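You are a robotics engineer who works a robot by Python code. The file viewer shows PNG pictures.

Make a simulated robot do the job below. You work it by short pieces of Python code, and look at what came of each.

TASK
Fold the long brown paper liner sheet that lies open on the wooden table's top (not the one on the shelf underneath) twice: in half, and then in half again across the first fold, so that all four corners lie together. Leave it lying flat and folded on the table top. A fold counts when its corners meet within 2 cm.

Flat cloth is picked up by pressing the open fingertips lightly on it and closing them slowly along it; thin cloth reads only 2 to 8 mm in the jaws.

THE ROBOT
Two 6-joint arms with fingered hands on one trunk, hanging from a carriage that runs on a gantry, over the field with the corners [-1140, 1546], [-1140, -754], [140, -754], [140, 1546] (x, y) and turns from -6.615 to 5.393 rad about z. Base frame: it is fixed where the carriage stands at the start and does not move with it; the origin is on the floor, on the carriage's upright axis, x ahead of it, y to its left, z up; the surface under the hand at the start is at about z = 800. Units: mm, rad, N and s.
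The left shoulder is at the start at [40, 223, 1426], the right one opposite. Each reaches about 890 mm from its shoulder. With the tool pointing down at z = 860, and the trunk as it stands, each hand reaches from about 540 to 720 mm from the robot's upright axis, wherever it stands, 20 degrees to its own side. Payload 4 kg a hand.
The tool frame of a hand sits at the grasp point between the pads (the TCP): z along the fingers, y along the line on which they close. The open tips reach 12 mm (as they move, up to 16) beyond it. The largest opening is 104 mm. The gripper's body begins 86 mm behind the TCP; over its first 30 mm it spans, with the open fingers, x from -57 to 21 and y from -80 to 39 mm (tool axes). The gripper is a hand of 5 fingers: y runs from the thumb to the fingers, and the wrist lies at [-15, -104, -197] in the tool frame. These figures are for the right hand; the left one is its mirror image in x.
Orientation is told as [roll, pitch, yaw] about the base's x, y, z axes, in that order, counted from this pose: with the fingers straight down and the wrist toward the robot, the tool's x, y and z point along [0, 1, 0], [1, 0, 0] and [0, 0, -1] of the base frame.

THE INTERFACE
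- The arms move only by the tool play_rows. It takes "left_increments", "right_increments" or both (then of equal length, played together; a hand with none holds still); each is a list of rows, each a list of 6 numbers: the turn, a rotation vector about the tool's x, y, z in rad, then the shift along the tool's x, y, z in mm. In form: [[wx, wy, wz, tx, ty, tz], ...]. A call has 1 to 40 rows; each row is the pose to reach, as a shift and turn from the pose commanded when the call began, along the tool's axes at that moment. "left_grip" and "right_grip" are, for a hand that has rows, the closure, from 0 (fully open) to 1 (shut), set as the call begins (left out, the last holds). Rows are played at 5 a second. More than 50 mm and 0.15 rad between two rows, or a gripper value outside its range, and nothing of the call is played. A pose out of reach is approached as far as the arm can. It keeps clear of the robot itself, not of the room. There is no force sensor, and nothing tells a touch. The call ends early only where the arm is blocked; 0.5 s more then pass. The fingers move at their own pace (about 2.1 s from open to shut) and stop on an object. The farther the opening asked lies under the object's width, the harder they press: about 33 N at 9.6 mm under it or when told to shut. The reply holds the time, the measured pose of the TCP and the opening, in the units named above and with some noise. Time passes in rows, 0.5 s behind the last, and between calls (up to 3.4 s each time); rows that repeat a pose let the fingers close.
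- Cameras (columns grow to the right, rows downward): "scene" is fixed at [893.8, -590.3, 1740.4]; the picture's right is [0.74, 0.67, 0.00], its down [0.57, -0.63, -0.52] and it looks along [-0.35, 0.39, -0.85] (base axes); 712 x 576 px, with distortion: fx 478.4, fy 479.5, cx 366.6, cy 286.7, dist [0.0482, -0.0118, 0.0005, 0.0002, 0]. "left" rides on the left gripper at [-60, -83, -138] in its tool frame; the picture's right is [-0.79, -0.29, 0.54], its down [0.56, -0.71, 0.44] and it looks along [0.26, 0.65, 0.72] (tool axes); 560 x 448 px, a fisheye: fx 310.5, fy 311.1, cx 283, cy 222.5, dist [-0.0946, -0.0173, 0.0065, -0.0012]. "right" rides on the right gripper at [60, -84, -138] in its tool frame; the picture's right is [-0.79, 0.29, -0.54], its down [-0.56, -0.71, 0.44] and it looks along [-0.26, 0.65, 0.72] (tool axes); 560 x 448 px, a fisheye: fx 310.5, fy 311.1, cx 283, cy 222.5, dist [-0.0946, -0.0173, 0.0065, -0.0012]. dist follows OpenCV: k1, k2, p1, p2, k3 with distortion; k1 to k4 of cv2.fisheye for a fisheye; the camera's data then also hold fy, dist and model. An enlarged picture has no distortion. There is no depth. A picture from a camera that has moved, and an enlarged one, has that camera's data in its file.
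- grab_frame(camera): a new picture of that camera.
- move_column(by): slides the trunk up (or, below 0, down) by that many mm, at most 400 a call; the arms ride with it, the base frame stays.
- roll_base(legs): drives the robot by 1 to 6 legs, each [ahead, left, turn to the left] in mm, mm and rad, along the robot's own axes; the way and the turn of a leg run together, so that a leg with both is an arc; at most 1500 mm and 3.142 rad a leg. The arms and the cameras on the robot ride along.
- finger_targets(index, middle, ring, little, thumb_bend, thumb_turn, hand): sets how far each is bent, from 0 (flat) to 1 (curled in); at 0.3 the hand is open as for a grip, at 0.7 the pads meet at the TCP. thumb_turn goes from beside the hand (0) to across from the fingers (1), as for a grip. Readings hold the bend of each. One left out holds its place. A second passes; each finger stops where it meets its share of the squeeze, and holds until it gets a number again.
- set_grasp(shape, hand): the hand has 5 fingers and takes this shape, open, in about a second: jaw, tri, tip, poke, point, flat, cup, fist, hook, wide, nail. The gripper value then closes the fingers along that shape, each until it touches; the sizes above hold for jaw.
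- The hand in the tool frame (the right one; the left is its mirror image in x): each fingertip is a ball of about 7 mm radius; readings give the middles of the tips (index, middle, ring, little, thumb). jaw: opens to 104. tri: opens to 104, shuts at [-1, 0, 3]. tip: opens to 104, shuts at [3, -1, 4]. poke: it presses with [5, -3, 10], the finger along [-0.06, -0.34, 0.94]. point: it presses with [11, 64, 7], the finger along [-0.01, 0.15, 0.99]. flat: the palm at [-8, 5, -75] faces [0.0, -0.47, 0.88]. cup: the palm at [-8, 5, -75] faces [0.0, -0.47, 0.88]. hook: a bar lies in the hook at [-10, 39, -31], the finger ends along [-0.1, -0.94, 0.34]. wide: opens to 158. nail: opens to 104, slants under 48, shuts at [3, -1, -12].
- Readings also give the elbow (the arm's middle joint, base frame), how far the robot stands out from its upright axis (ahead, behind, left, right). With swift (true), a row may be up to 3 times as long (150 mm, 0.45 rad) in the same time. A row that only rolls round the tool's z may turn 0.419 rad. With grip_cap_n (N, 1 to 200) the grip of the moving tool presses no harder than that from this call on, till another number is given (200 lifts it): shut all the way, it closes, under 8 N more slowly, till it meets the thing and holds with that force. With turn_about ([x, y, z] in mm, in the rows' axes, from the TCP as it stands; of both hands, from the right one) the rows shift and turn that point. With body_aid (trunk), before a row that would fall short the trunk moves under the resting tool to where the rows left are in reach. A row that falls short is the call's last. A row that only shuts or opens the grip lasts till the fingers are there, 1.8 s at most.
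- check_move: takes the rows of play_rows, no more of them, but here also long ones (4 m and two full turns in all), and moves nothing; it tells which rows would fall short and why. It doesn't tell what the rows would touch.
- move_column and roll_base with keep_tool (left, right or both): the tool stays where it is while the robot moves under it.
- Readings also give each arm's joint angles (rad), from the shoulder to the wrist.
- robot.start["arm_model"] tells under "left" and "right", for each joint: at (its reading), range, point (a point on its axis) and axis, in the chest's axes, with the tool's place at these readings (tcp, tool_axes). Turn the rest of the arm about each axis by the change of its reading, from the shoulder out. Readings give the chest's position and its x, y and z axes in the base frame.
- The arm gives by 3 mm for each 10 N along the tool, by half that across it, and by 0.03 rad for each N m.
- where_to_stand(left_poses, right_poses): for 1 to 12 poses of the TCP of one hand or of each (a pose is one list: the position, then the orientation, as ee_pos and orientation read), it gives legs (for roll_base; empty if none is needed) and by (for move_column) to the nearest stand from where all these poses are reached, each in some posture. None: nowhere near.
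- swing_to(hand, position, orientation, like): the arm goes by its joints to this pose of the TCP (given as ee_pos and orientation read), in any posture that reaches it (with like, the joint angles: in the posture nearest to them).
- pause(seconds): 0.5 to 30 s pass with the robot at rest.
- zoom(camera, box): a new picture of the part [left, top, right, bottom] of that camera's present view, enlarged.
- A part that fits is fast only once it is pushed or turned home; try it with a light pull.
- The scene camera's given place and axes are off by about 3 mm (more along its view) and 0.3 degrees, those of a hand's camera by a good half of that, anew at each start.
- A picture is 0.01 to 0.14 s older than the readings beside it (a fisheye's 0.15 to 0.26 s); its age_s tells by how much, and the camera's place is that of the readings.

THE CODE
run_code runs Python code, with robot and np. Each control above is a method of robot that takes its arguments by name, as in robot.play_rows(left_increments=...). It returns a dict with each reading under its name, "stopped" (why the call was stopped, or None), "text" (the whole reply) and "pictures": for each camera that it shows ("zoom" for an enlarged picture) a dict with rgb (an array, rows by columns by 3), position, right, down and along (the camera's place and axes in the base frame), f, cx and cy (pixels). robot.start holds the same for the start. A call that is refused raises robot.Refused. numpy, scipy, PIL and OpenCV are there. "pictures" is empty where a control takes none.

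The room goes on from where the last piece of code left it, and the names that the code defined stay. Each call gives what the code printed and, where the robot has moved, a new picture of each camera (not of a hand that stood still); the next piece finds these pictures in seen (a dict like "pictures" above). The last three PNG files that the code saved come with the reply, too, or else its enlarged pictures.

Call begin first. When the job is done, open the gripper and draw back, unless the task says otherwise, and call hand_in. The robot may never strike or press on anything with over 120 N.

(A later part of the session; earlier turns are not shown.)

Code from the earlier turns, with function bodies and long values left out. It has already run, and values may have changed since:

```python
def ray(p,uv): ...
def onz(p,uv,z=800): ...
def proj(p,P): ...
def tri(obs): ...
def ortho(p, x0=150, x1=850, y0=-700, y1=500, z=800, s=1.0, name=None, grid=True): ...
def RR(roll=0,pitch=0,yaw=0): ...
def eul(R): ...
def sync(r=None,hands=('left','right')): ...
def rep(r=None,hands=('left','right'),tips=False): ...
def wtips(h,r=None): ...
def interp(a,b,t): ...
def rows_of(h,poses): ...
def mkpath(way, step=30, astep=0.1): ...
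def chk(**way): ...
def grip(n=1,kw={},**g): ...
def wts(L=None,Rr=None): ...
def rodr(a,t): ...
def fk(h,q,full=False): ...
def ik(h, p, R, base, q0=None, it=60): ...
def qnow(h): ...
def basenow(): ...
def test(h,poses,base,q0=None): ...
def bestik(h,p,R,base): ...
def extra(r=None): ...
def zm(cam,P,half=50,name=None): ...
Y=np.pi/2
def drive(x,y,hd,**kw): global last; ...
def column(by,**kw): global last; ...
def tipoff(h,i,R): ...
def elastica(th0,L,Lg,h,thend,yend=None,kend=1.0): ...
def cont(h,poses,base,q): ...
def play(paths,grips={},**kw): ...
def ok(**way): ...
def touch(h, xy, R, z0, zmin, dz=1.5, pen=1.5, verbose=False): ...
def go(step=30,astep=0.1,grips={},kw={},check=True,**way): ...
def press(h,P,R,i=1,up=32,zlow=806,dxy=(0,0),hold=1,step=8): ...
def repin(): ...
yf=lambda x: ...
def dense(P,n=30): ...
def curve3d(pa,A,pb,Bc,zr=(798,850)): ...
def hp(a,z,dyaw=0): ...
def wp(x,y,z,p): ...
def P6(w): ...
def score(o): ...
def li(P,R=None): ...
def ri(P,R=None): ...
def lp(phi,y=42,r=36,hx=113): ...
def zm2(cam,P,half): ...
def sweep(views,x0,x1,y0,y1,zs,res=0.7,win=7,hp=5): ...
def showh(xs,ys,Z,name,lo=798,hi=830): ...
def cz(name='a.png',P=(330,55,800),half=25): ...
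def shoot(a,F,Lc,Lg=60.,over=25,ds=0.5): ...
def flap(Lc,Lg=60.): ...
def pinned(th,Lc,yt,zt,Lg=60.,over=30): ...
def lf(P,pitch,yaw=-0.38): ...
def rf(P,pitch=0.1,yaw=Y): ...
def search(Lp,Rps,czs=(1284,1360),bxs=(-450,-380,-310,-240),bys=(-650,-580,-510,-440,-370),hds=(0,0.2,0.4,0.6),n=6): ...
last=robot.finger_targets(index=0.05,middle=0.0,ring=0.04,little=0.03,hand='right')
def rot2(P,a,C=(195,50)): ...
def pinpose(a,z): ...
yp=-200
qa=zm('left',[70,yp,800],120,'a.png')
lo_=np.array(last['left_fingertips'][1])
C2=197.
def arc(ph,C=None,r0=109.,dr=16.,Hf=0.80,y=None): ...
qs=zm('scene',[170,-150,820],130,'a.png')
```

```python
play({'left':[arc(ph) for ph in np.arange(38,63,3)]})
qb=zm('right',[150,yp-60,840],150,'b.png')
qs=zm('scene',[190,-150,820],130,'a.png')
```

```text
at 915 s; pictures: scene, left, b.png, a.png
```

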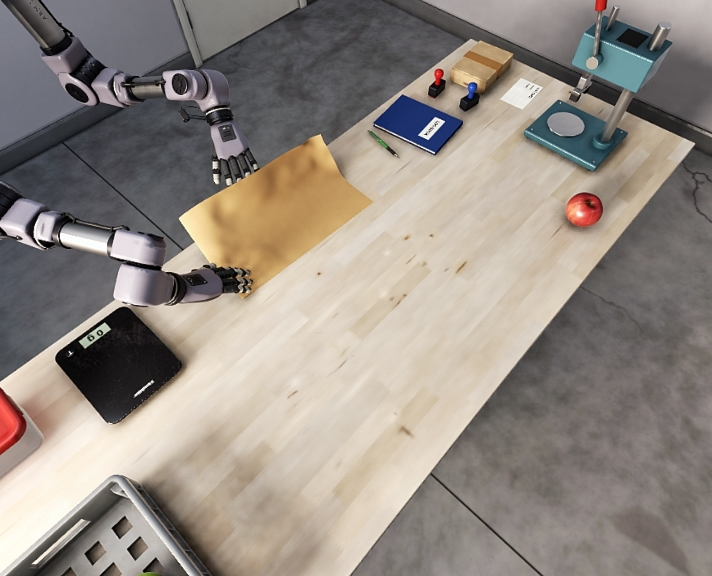

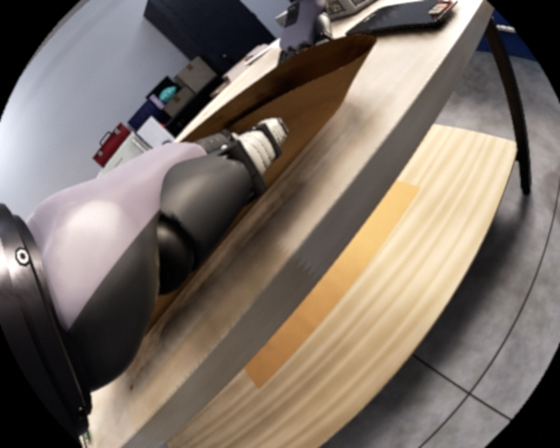

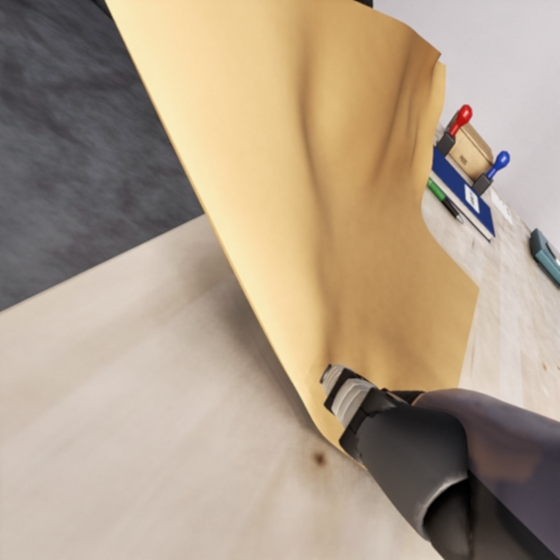

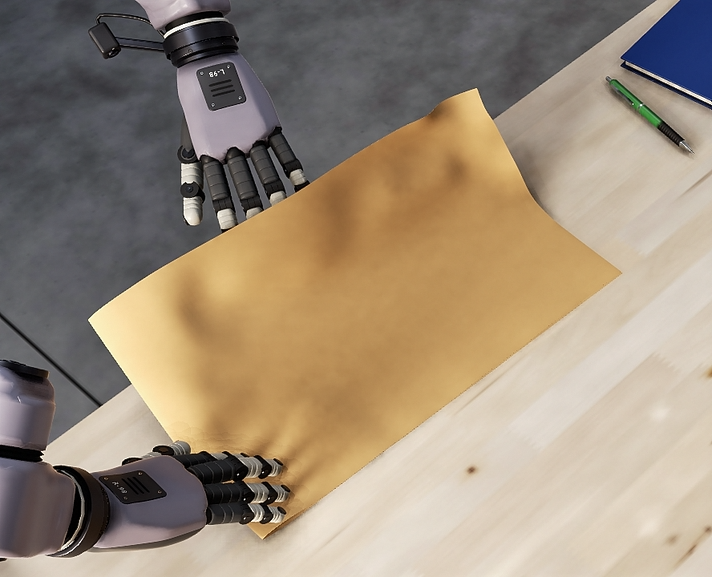

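```python
play({'left':[arc(ph) for ph in np.arange(59,7,-3)]+[lf((86,yp,797),-0.3,-0.45),lf((86,yp,785),-0.3,-0.45)]})
go(right=[rf((270,-326,850),0.05,Y)],step=8)
go(right=[rf((240,-400,880),0.05,Y)],step=20)
qs=zm('scene',[200,-150,800],140)
ortho(qs,20,420,-450,150,s=1.6,name='c.png')
q1=zm('scene',[315,-365,805],25,'a.png')
q2=zm('right',[70,-360,805],40,'b.png')
```

```text
at 923 s; pictures: scene, right, left, c.png, a.png, b.png
```

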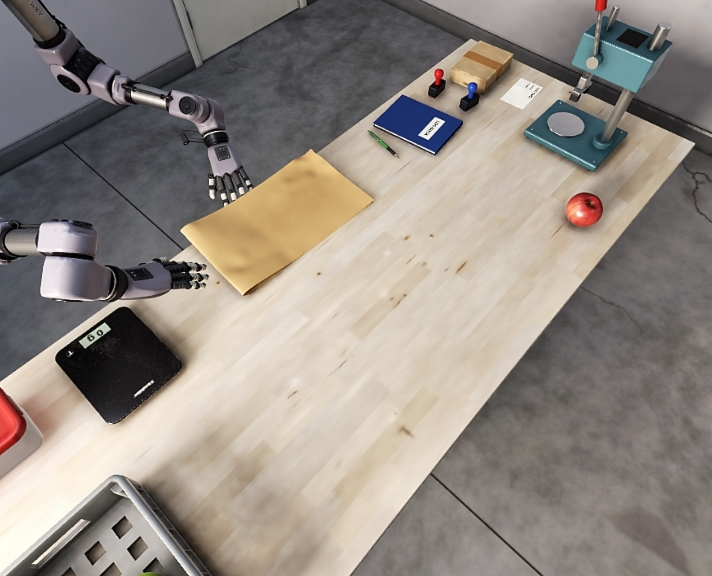

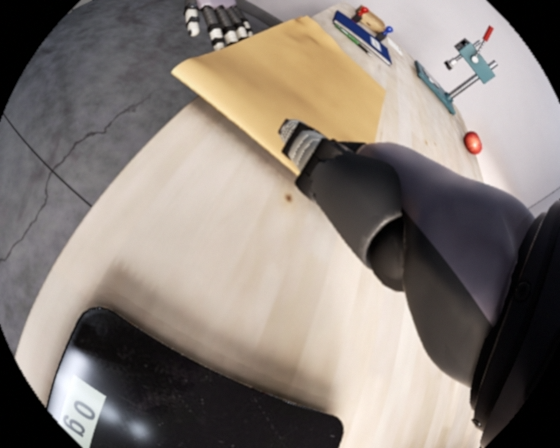

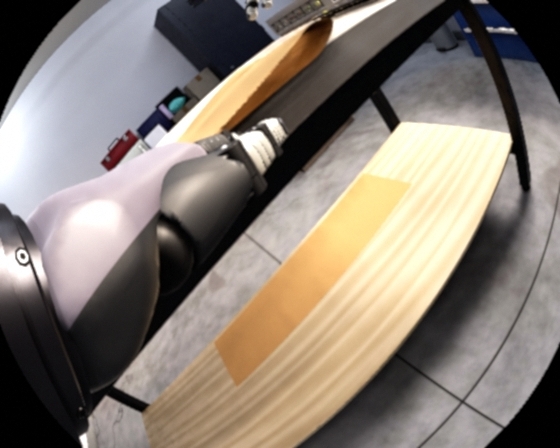

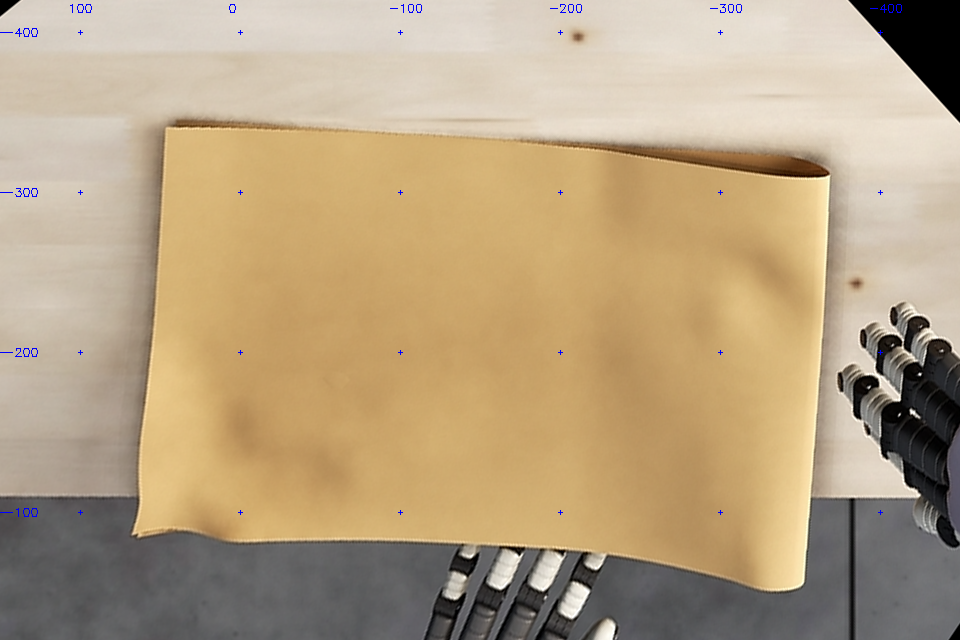

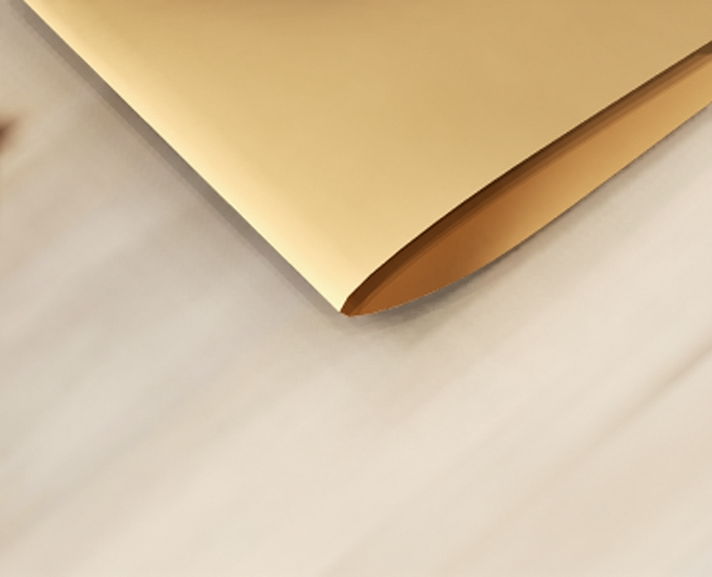

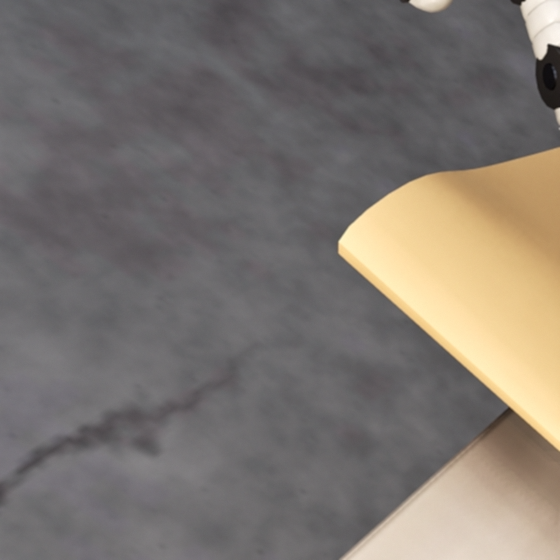

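```python
q3=zm('left',[68,-355,815],25,'a.png')
q4=zm('scene',[68,-355,815],20,'b.png')
go(right=[rf((330,-420,900),0.05,Y-0.1)],step=20)
q5=zm('right',[313,-365,812],60,'c.png')
```

```text
at 924 s; pictures: scene, right, a.png, b.png, c.png
```

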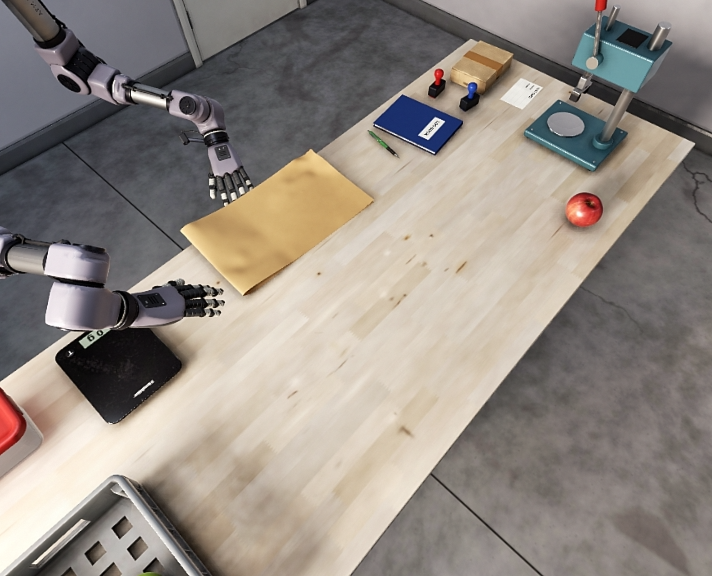

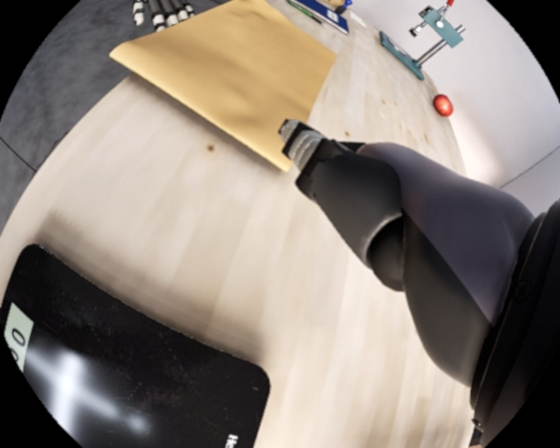

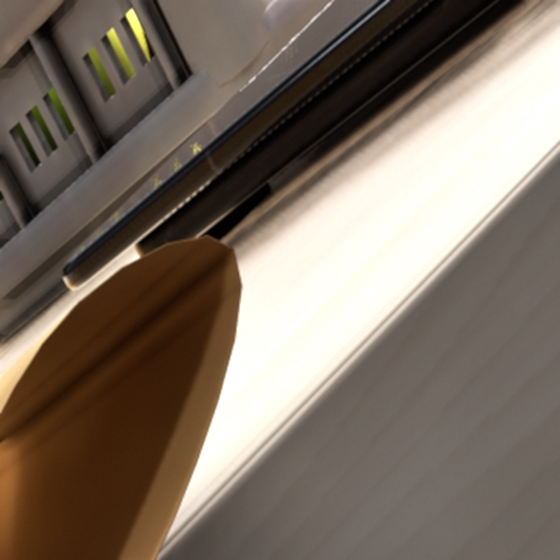

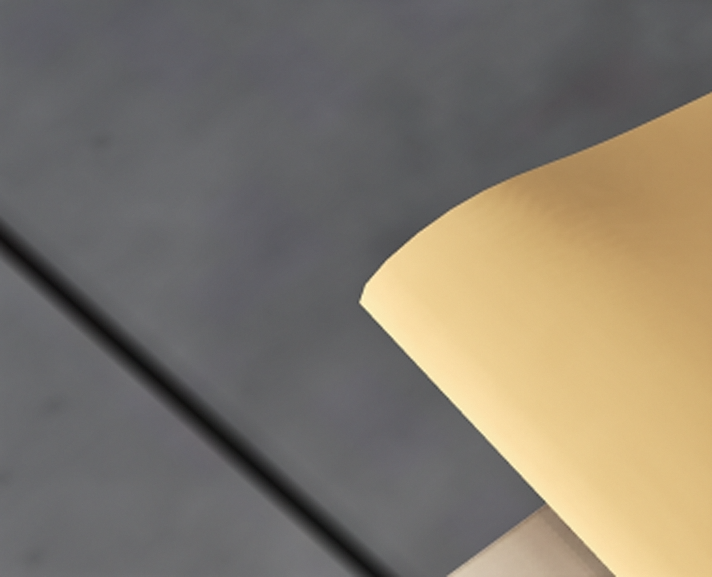

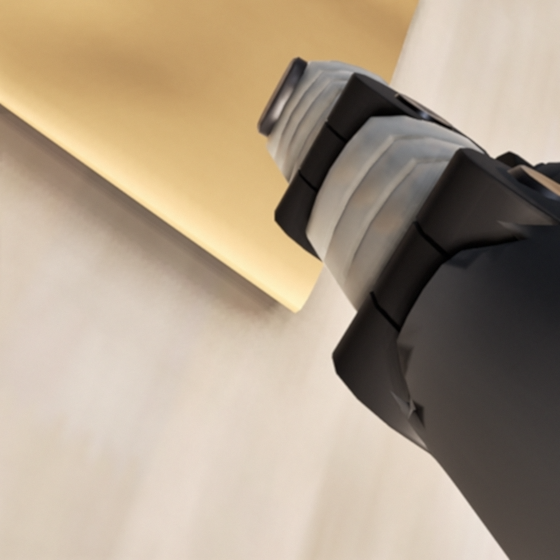

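```python
print(tri([(q2,(339,247)),(q3,(233,252))]),tri([(q2,(339,247)),(q4,(360,298))]))
print(tri([(q5,(298,311)),(q1,(343,313))]),onz(q5,[(298,311)],812),onz(q1,[(343,313)],812))
```

```text
(array([  67.8, -356.8,  820.8]), [1.5124311366094045, 1.512431136609358]) (array([  66.6, -354.5,  815.4]), [2.2012442363614975, 2.2012442363616262])
(array([ 319., -370.,  813.]), [1.6661384683075053, 1.6661384683074318]) [[ 318.8 -366.9  812. ]] [[ 319.8 -371.1  812. ]]
at 924 s; pictures: none, as the robot has not moved
```

```python
ro_=np.array(last['right_fingertips'][1])
go(right=[rf((229,-334,850),0.05,Y-0.05)],step=20)
go(right=[rf((229,-334,807),0.05,Y-0.05)],step=6)
go(right=[rf((225,-334,806.5),0.05,Y-0.02)],step=1.5)
go(right=[rf((225,-334,805.5),0.05,Y-0.02)],step=1.5)
rep(hands=('right',),tips=True)
qs=zm('scene',[200,-150,800],140)
ortho(qs,20,420,-450,150,s=1.6,name='c.png')
C2=197.
go(left=[lf((86,yp,797),-0.3,-0.45)],step=5)
play({'left':[arc(ph,Hf=0.82) for ph in np.arange(8,66,3)]})
qb=zm('right',[170,-330,840],150,'b.png')
qs=zm('scene',[190,-150,820],130,'a.png')
```

```text
right [ 212.8 -439.6  792.3] d [0.4 1.2 1.6] ori [-0.003, 0.042, 1.545] w 37.0 bend [0.04, 0.0, 0.03, 0.03, 0.7, 0.0]
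   tips [[199.9, -346.0, 807.5], [226.0, -333.0, 808.0], [250.1, -346.0, 806.6], [274.0, -366.3, 823.6], [174.1, -381.1, 836.2]]
at 935 s; pictures: scene, right, left, c.png, b.png, a.png
```

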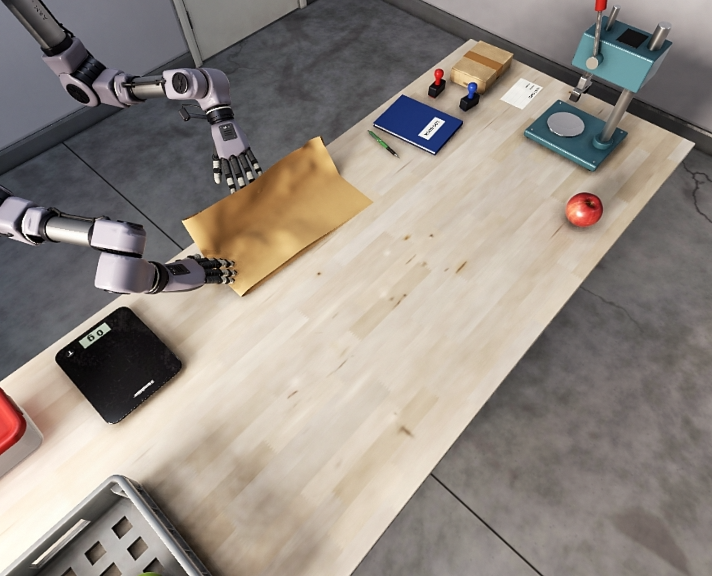

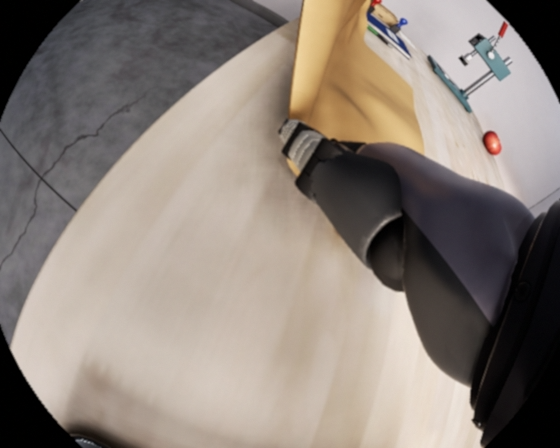

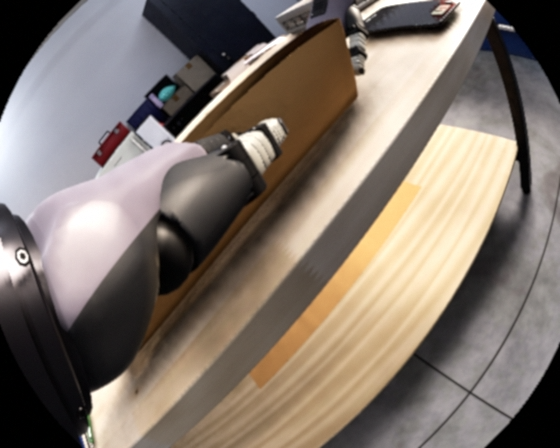

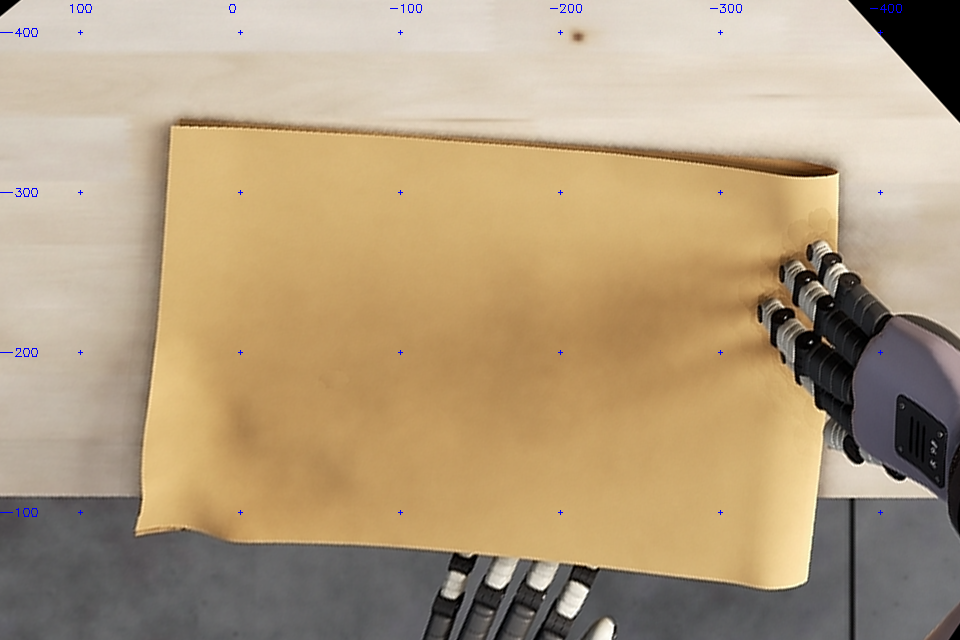

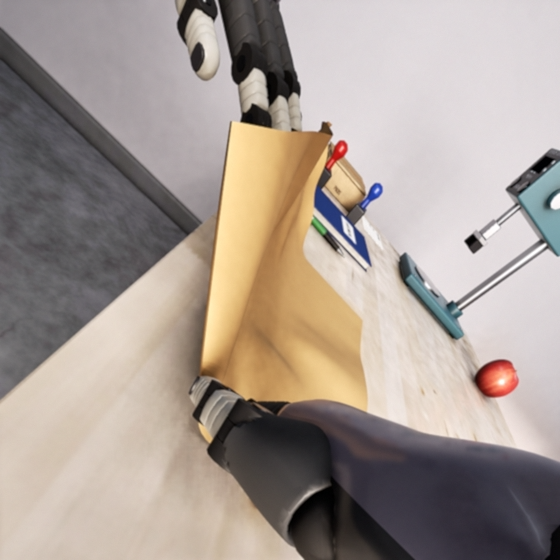

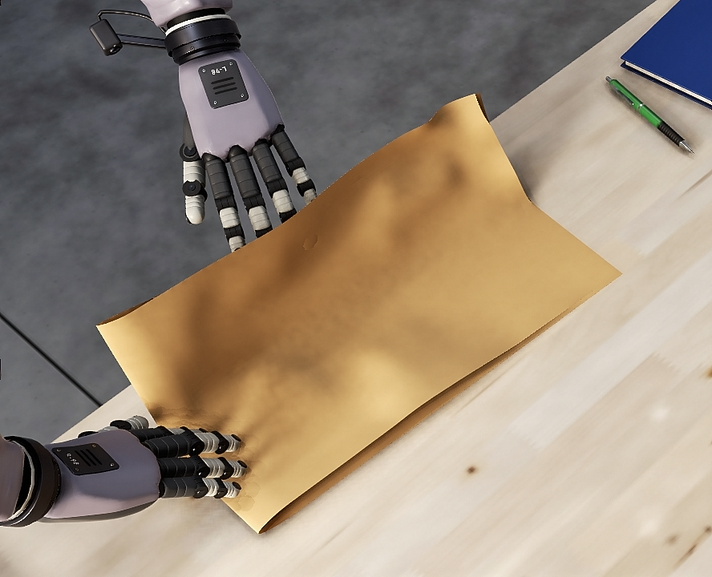

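```python
print(onz(qs,[(528,200),(621,273)],803),onz(qs,[(528,200)],810))
q1=zm('scene',[230,45,820],40,'a.png')
q2=zm('right',[230,45,830],35,'b.png')
q3=zm('left',[190,-350,820],60,'c.png')
```

```text
[[217.2  45.8 803. ]
 [346.4  37.  803. ]] [[222.2  41.  810. ]]
at 935 s; pictures: a.png, b.png, c.png
```

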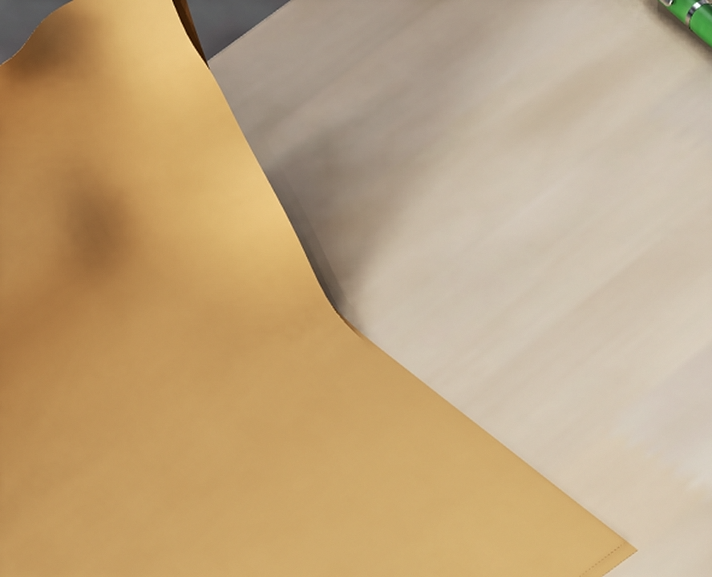

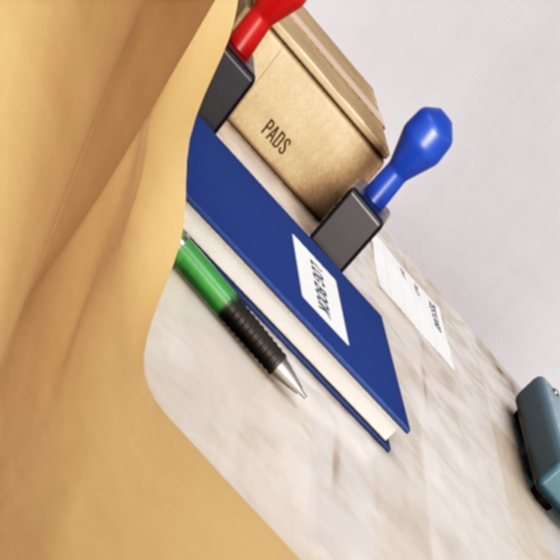

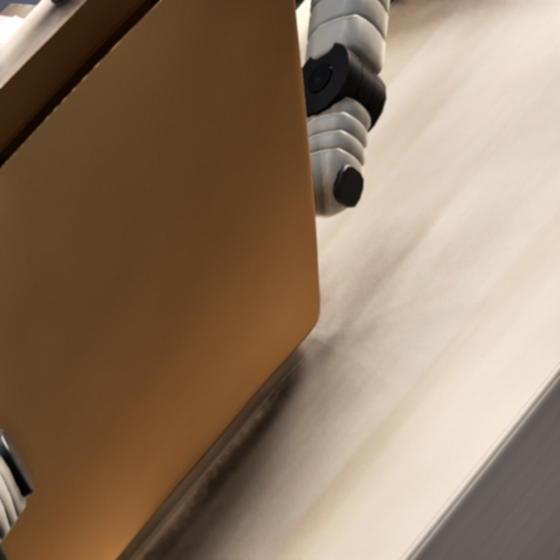

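```python
def circ(b,Rr,C=196.,pitch=None,y=None):
    b_=np.radians(b)
    pt=np.interp(b,[0,56,90,135,160,180],[-0.3,-0.2,-0.1,0.15,0.33,0.4]) if pitch is None else pitch
    return lf((C-Rr*np.cos(b_),yp if y is None else y,803+Rr*np.sin(b_)),pt,-0.45)
print(wtips('left')[1])
play({'left':[circ(b,np.interp(b,[56,100],[91,87])) for b in np.arange(59,99,3)]})
print(wtips('left')[1])
qb=zm('right',[190,-330,850],150,'b.png')
qs=zm('scene',[210,-150,830],130,'a.png')
```

```text
[ 146.4 -199.1  879.5]
[ 208.1 -200.1  891.2]
at 939 s; pictures: scene, left, b.png, a.png
```

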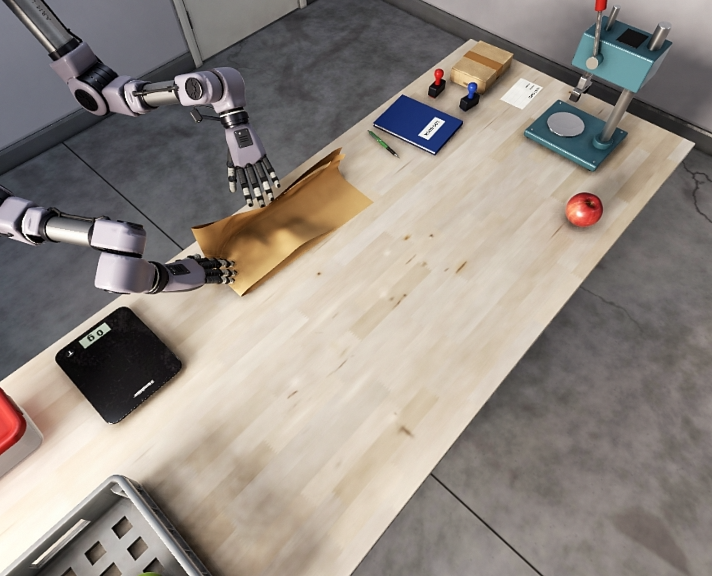

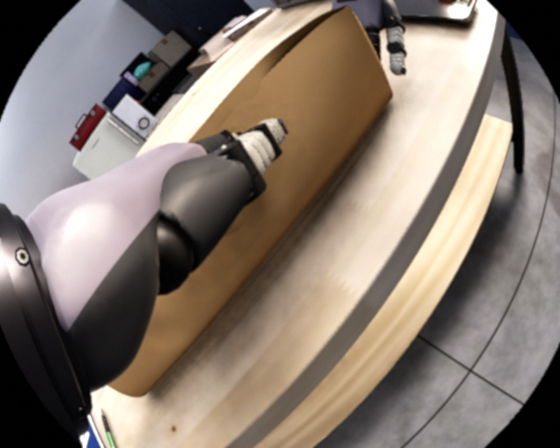

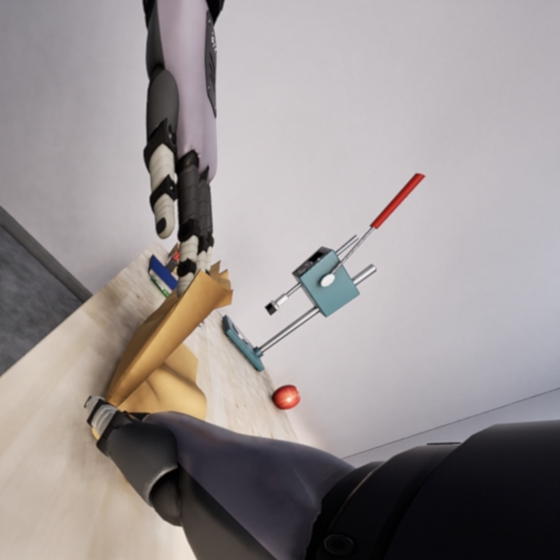

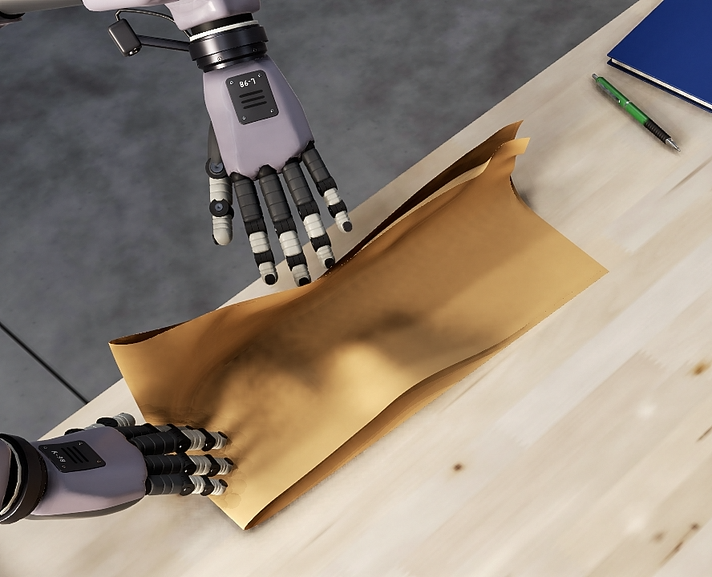

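```python
go(right=[rf((228,-336,815),0.05,Y-0.02),rf((242,-345,835),0.05,Y-0.02),rf((255,-400,850),0.05,Y-0.02)],step=6)
qb=zm('right',[210,-330,850],130,'b.png')
qs=zm('scene',[220,-160,830],130,'a.png')
```

```text
at 943 s; pictures: scene, right, b.png, a.png
```

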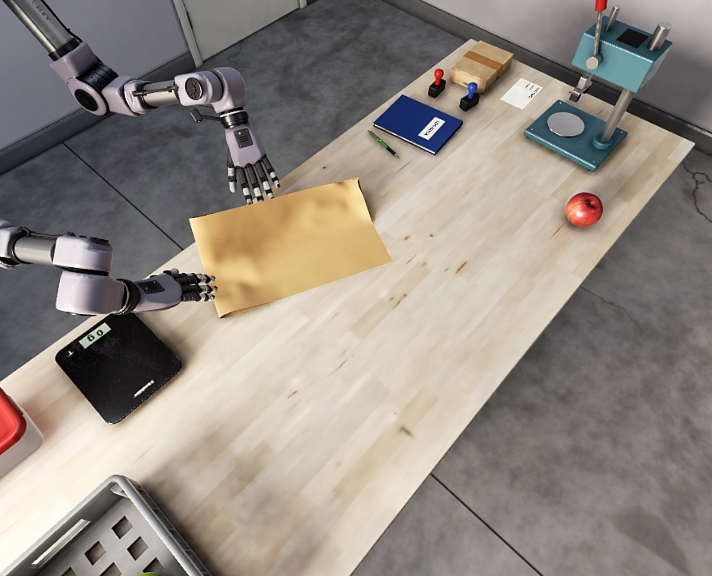

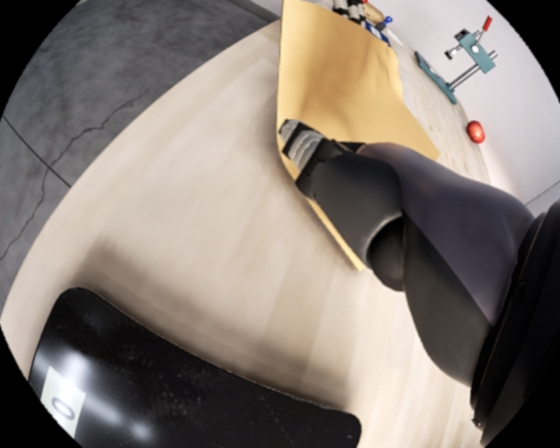

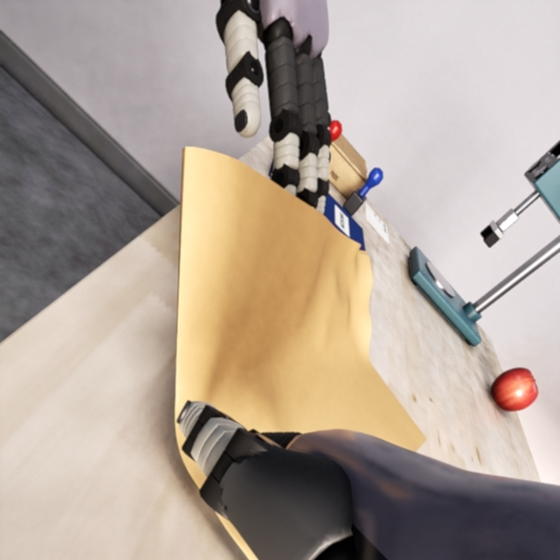

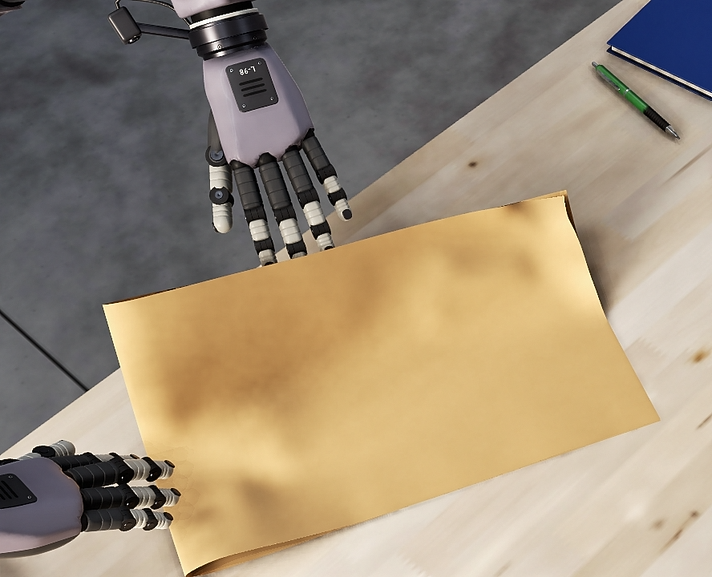

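```python
go(right=[rf((260,-480,890),0.05,Y-0.2)],step=15)
qs=zm('scene',[300,-200,800],150,'a.png')
ortho(qs,80,530,-500,100,s=1.6,name='c.png')
q1=zm('scene',[465,-45,802],20,'b.png')
```

```text
at 945 s; pictures: scene, right, a.png, c.png, b.png
```

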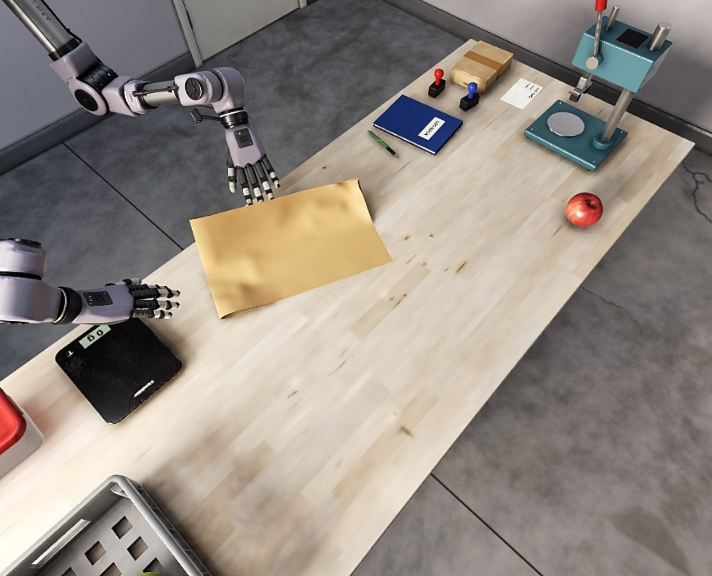

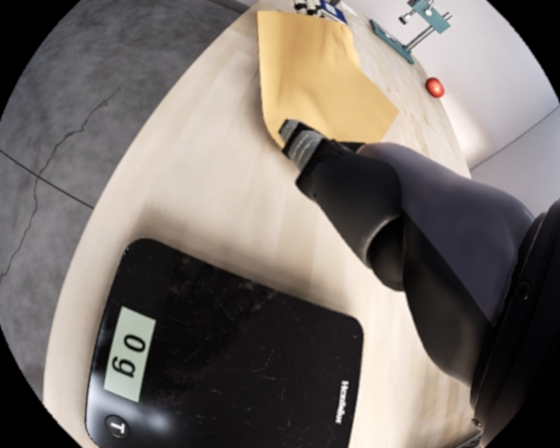

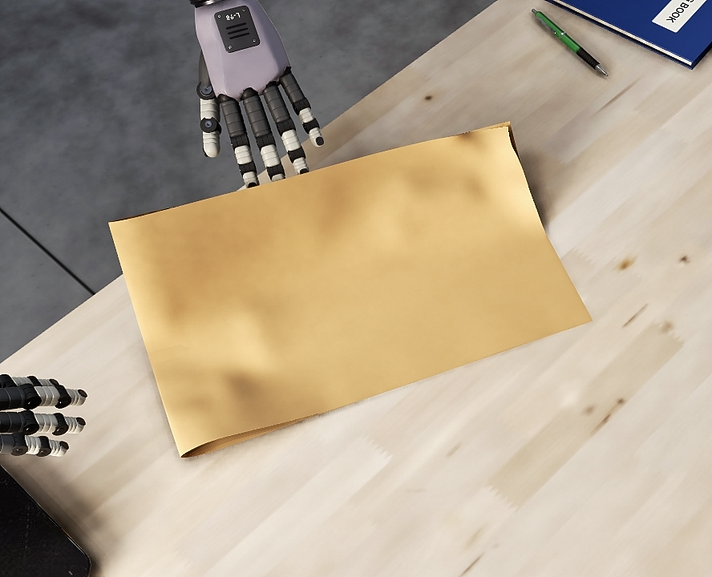

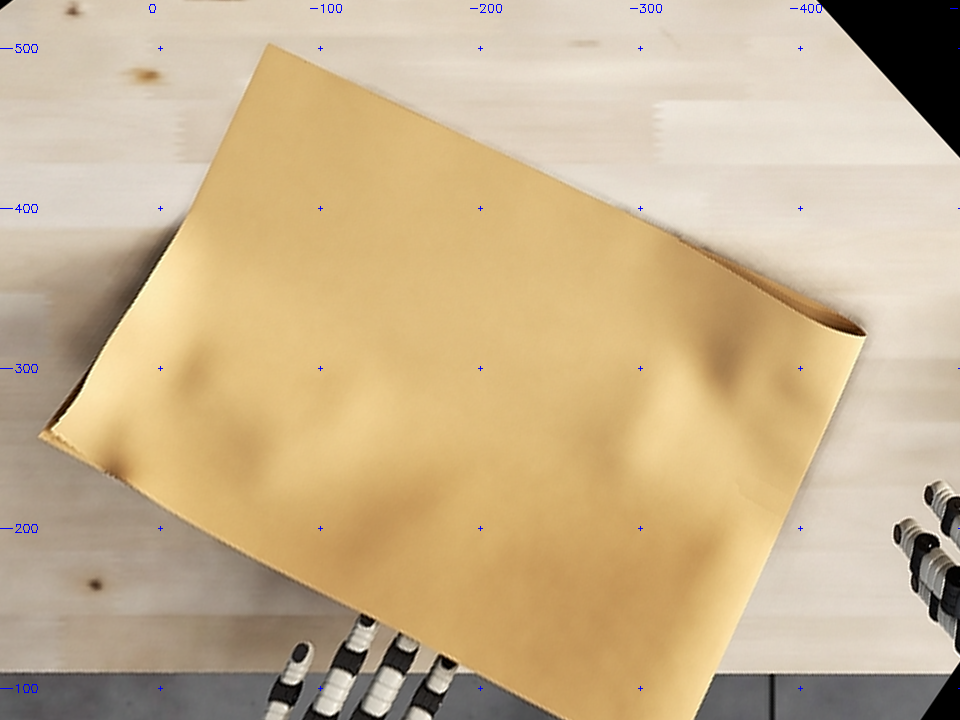

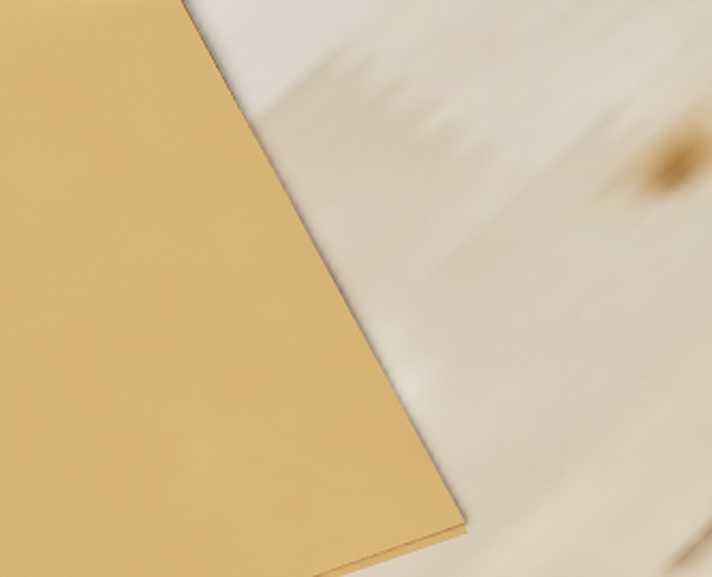

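```python
SA=-0.44; O=np.array([322.,-436.])
def uv2(u,v):
    n=np.array([np.cos(SA),np.sin(SA)]); t=np.array([-n[1],n[0]]); return O+u*n+v*t
def touv(P):
    n=np.array([np.cos(SA),np.sin(SA)]); t=np.array([-n[1],n[0]]); d=np.array(P)[...,:2]-O; return np.stack([d@n,d@t],-1)
print(touv(wtips('left')))
w=[rf((*uv2(-33,38),870),0.05,Y+SA),rf((*uv2(-33,38),835),0.05,Y+SA)]
print(ok(right=w+[rf((*uv2(-33,38),805),0.05,Y+SA)]))
go(right=w,step=20)
go(right=[rf((*uv2(-33,38),806),0.05,Y+SA)],step=6)
rep(hands=('right',),tips=True)
go(left=[lf((*uv2(-205,165),845),-0.25,-0.45)],step=5)
qb=zm('right',[220,-300,830],130,'b.png')
qs=zm('scene',[300,-220,800],150,'a.png')
```

```text
[[-214.1  139.2]
 [-203.7  164.9]
 [-213.   189. ]
 [-235.2  213.5]
 [-256.8  113.3]]
every row is in reach
right [ 251.5 -479.   792.8] d [-1.7  1.   1.6] ori [-0.002, 0.045, 1.131] w 37.0 bend [0.04, 0.0, 0.03, 0.03, 0.7, 0.0]
   tips [[277.5, -389.1, 807.1], [306.4, -387.6, 808.3], [323.3, -408.3, 806.7], [337.1, -436.4, 823.8], [239.7, -409.7, 836.6]]
at 952 s; pictures: scene, right, left, b.png, a.png
```

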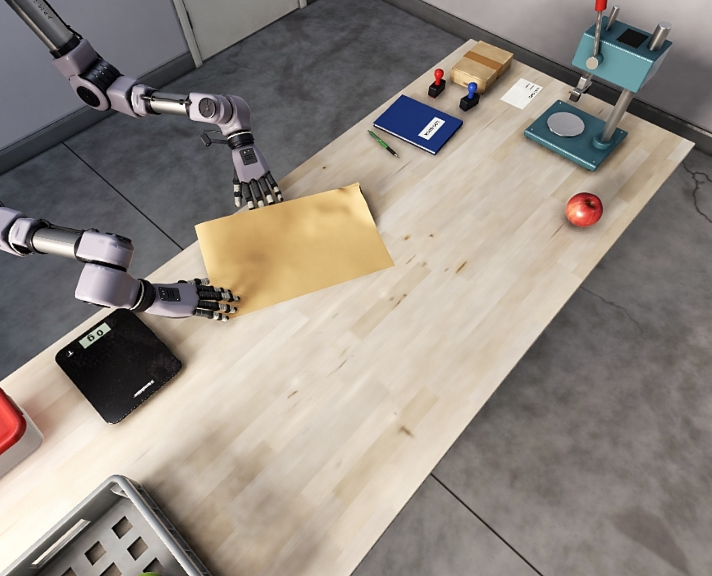

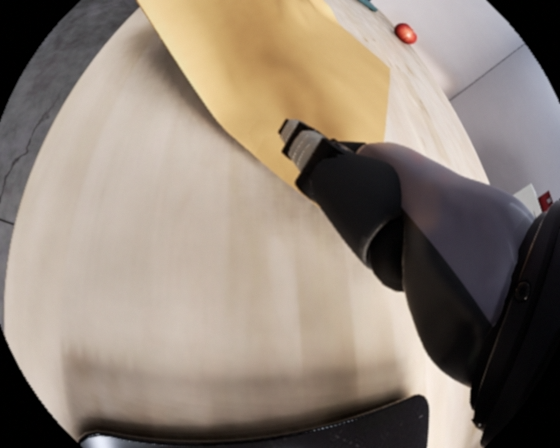

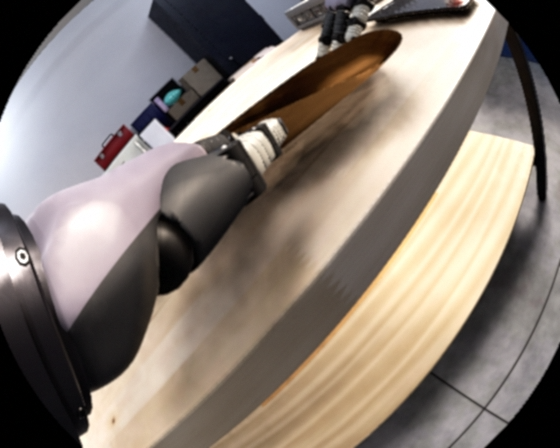

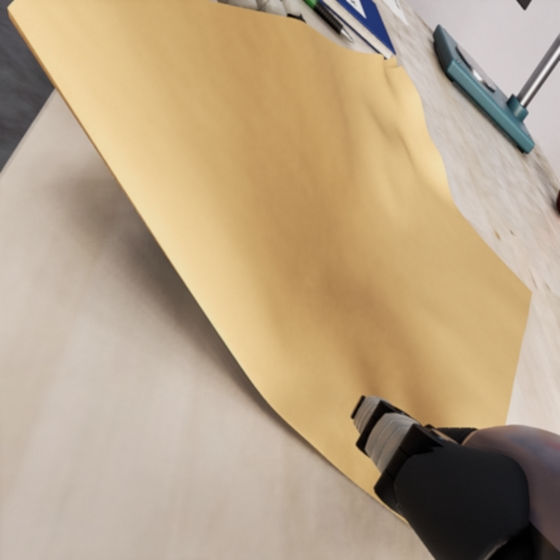

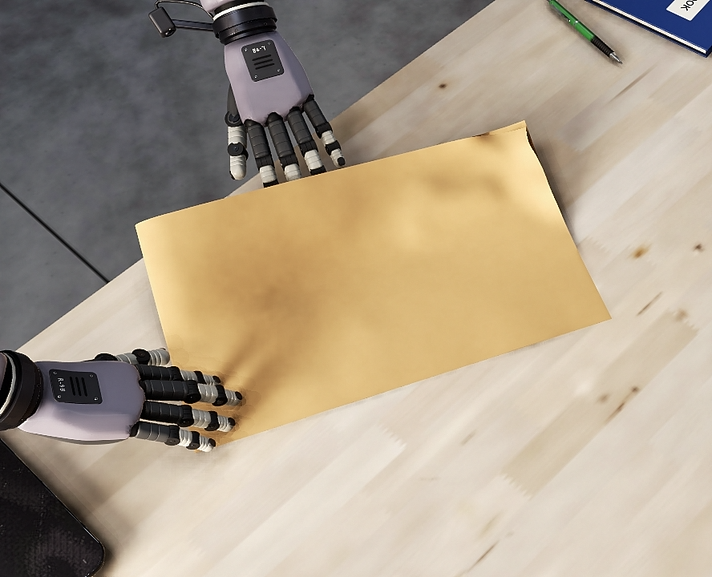

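```python
go(right=[rf((*uv2(-33,38),840),0.05,Y+SA)],step=6)
go(right=[rf((*uv2(-10,-50),880),0.05,Y+SA)],step=20)
qs=zm('scene',[300,-220,800],150,'a.png')
ortho(qs,80,530,-500,100,s=1.6,name='c.png')
Lp=[lf((*uv2(-205,165),845),-0.25,-0.45),lf((*uv2(-123,165),890),-0.1,-0.6),lf((*uv2(-40,165),840),0.3,-0.7),lf((*uv2(-32,165),806),0.4,-0.7)]
Rps=[rf((*uv2(-8,45),806),0.05,Y-0.1),rf((*uv2(10,-10),850),0.05,Y-0.1)]
search(Lp,Rps,czs=(1317,),bxs=(-300,-260,-220,-180),bys=(-700,-640,-580,-520,-460,-400),hds=(0,0.15,0.3,0.45))
```

```text
(-0.16, -0.16, -0.15, 0.24, (-260, -400, 0, 1317))
(-0.18, -0.07, -0.18, 0.22, (-300, -520, 0.15, 1317))
(-0.18, -0.18, -0.09, 0.22, (-300, -460, 0.15, 1317))
(-0.18, -0.11, -0.18, 0.22, (-260, -580, 0.3, 1317))
(-0.19, -0.19, -0.11, 0.21, (-260, -460, 0.15, 1317))
(-0.19, -0.14, -0.19, 0.21, (-220, -640, 0.45, 1317))
at 955 s; pictures: scene, right, a.png, c.png
```

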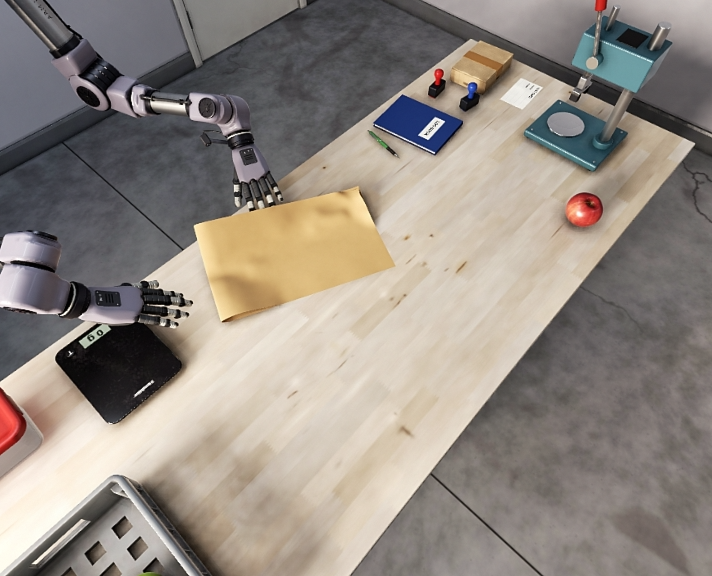

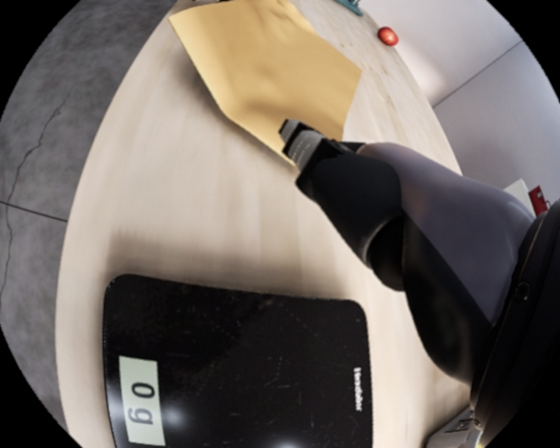

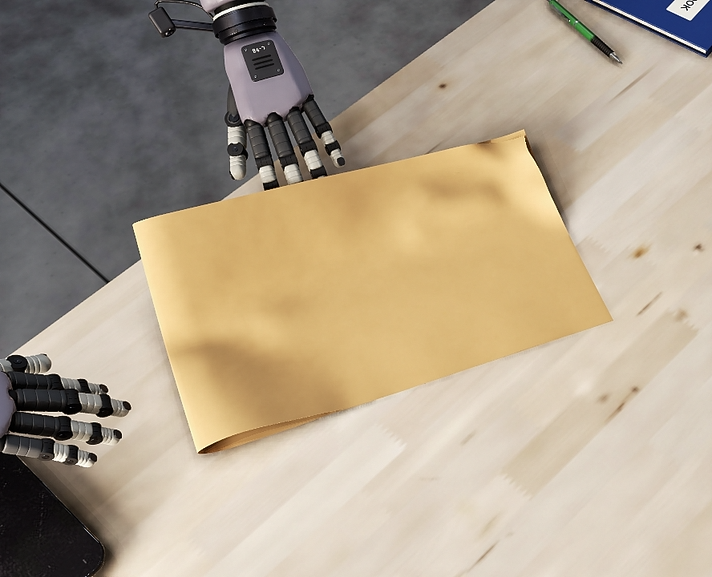

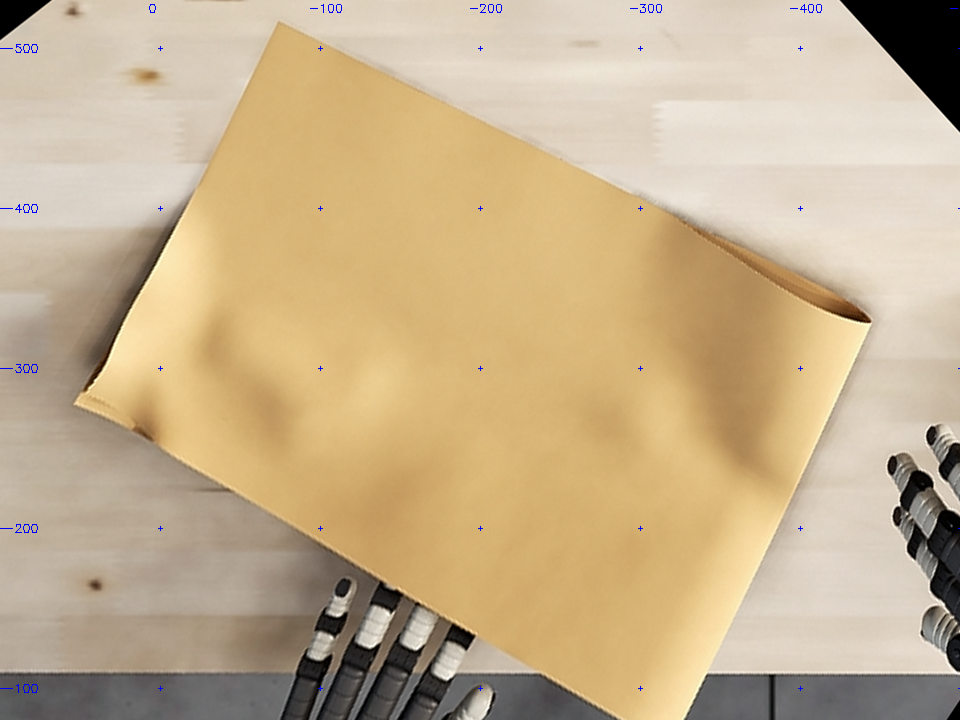

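```python
P1=onz(qs,[(612,321)],802)[0]; P2=onz(qs,[(240,441)],802)[0]; P3=onz(qs,[(198,453)],812)[0]
print(P1,P2,P3)
bias=np.array([-6,3.])
a=P1[:2]+bias; b=P2[:2]+bias; t=(a-b)/np.linalg.norm(a-b); SA=np.arctan2(-t[0],t[1]); O=b+t*((P3[:2]+bias-b)@t)
print(SA,O,touv(a),touv(wtips('left')))
Lp=[lf((*uv2(-215,168),845),-0.25,-0.5),lf((*uv2(-190,168),870),-0.2,-0.85),lf((*uv2(-123,168),890),-0.1,-0.87),lf((*uv2(-40,168),840),0.3,-0.87),lf((*uv2(-32,168),806),0.4,-0.87)]
Rps=[rf((*uv2(-10,45),806),0.05,Y-0.15),rf((*uv2(10,-10),850),0.05,Y-0.15)]
search(Lp,Rps,czs=(1317,),bxs=(-330,-290,-250,-210),bys=(-580,-520,-460,-400,-340,-280),hds=(-0.15,0,0.15,0.3))
```

```text
[518.  -76.3 802. ] [ 349.8 -410.3  802. ] [ 336.8 -445.9  812. ]
-0.46647100235653155 [ 326.9 -440.9] [ -0.  411.6] [[-225.7  135.8]
 [-215.6  161.8]
 [-226.   185.6]
 [-250.5  209.5]
 [-270.7  108.7]]
(-0.13, -0.12, -0.13, 0.27, (-290, -400, 0, 1317))
(-0.15, -0.15, -0.09, 0.25, (-290, -460, 0.15, 1317))
(-0.15, -0.13, -0.15, 0.25, (-250, -400, 0, 1317))
(-0.16, -0.16, -0.12, 0.24, (-250, -460, 0.15, 1317))
(-0.17, -0.17, -0.15, 0.23, (-210, -460, 0.15, 1317))
(-0.17, -0.15, -0.17, 0.23, (-210, -400, 0, 1317))
at 955 s; pictures: none, as the robot has not moved
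```

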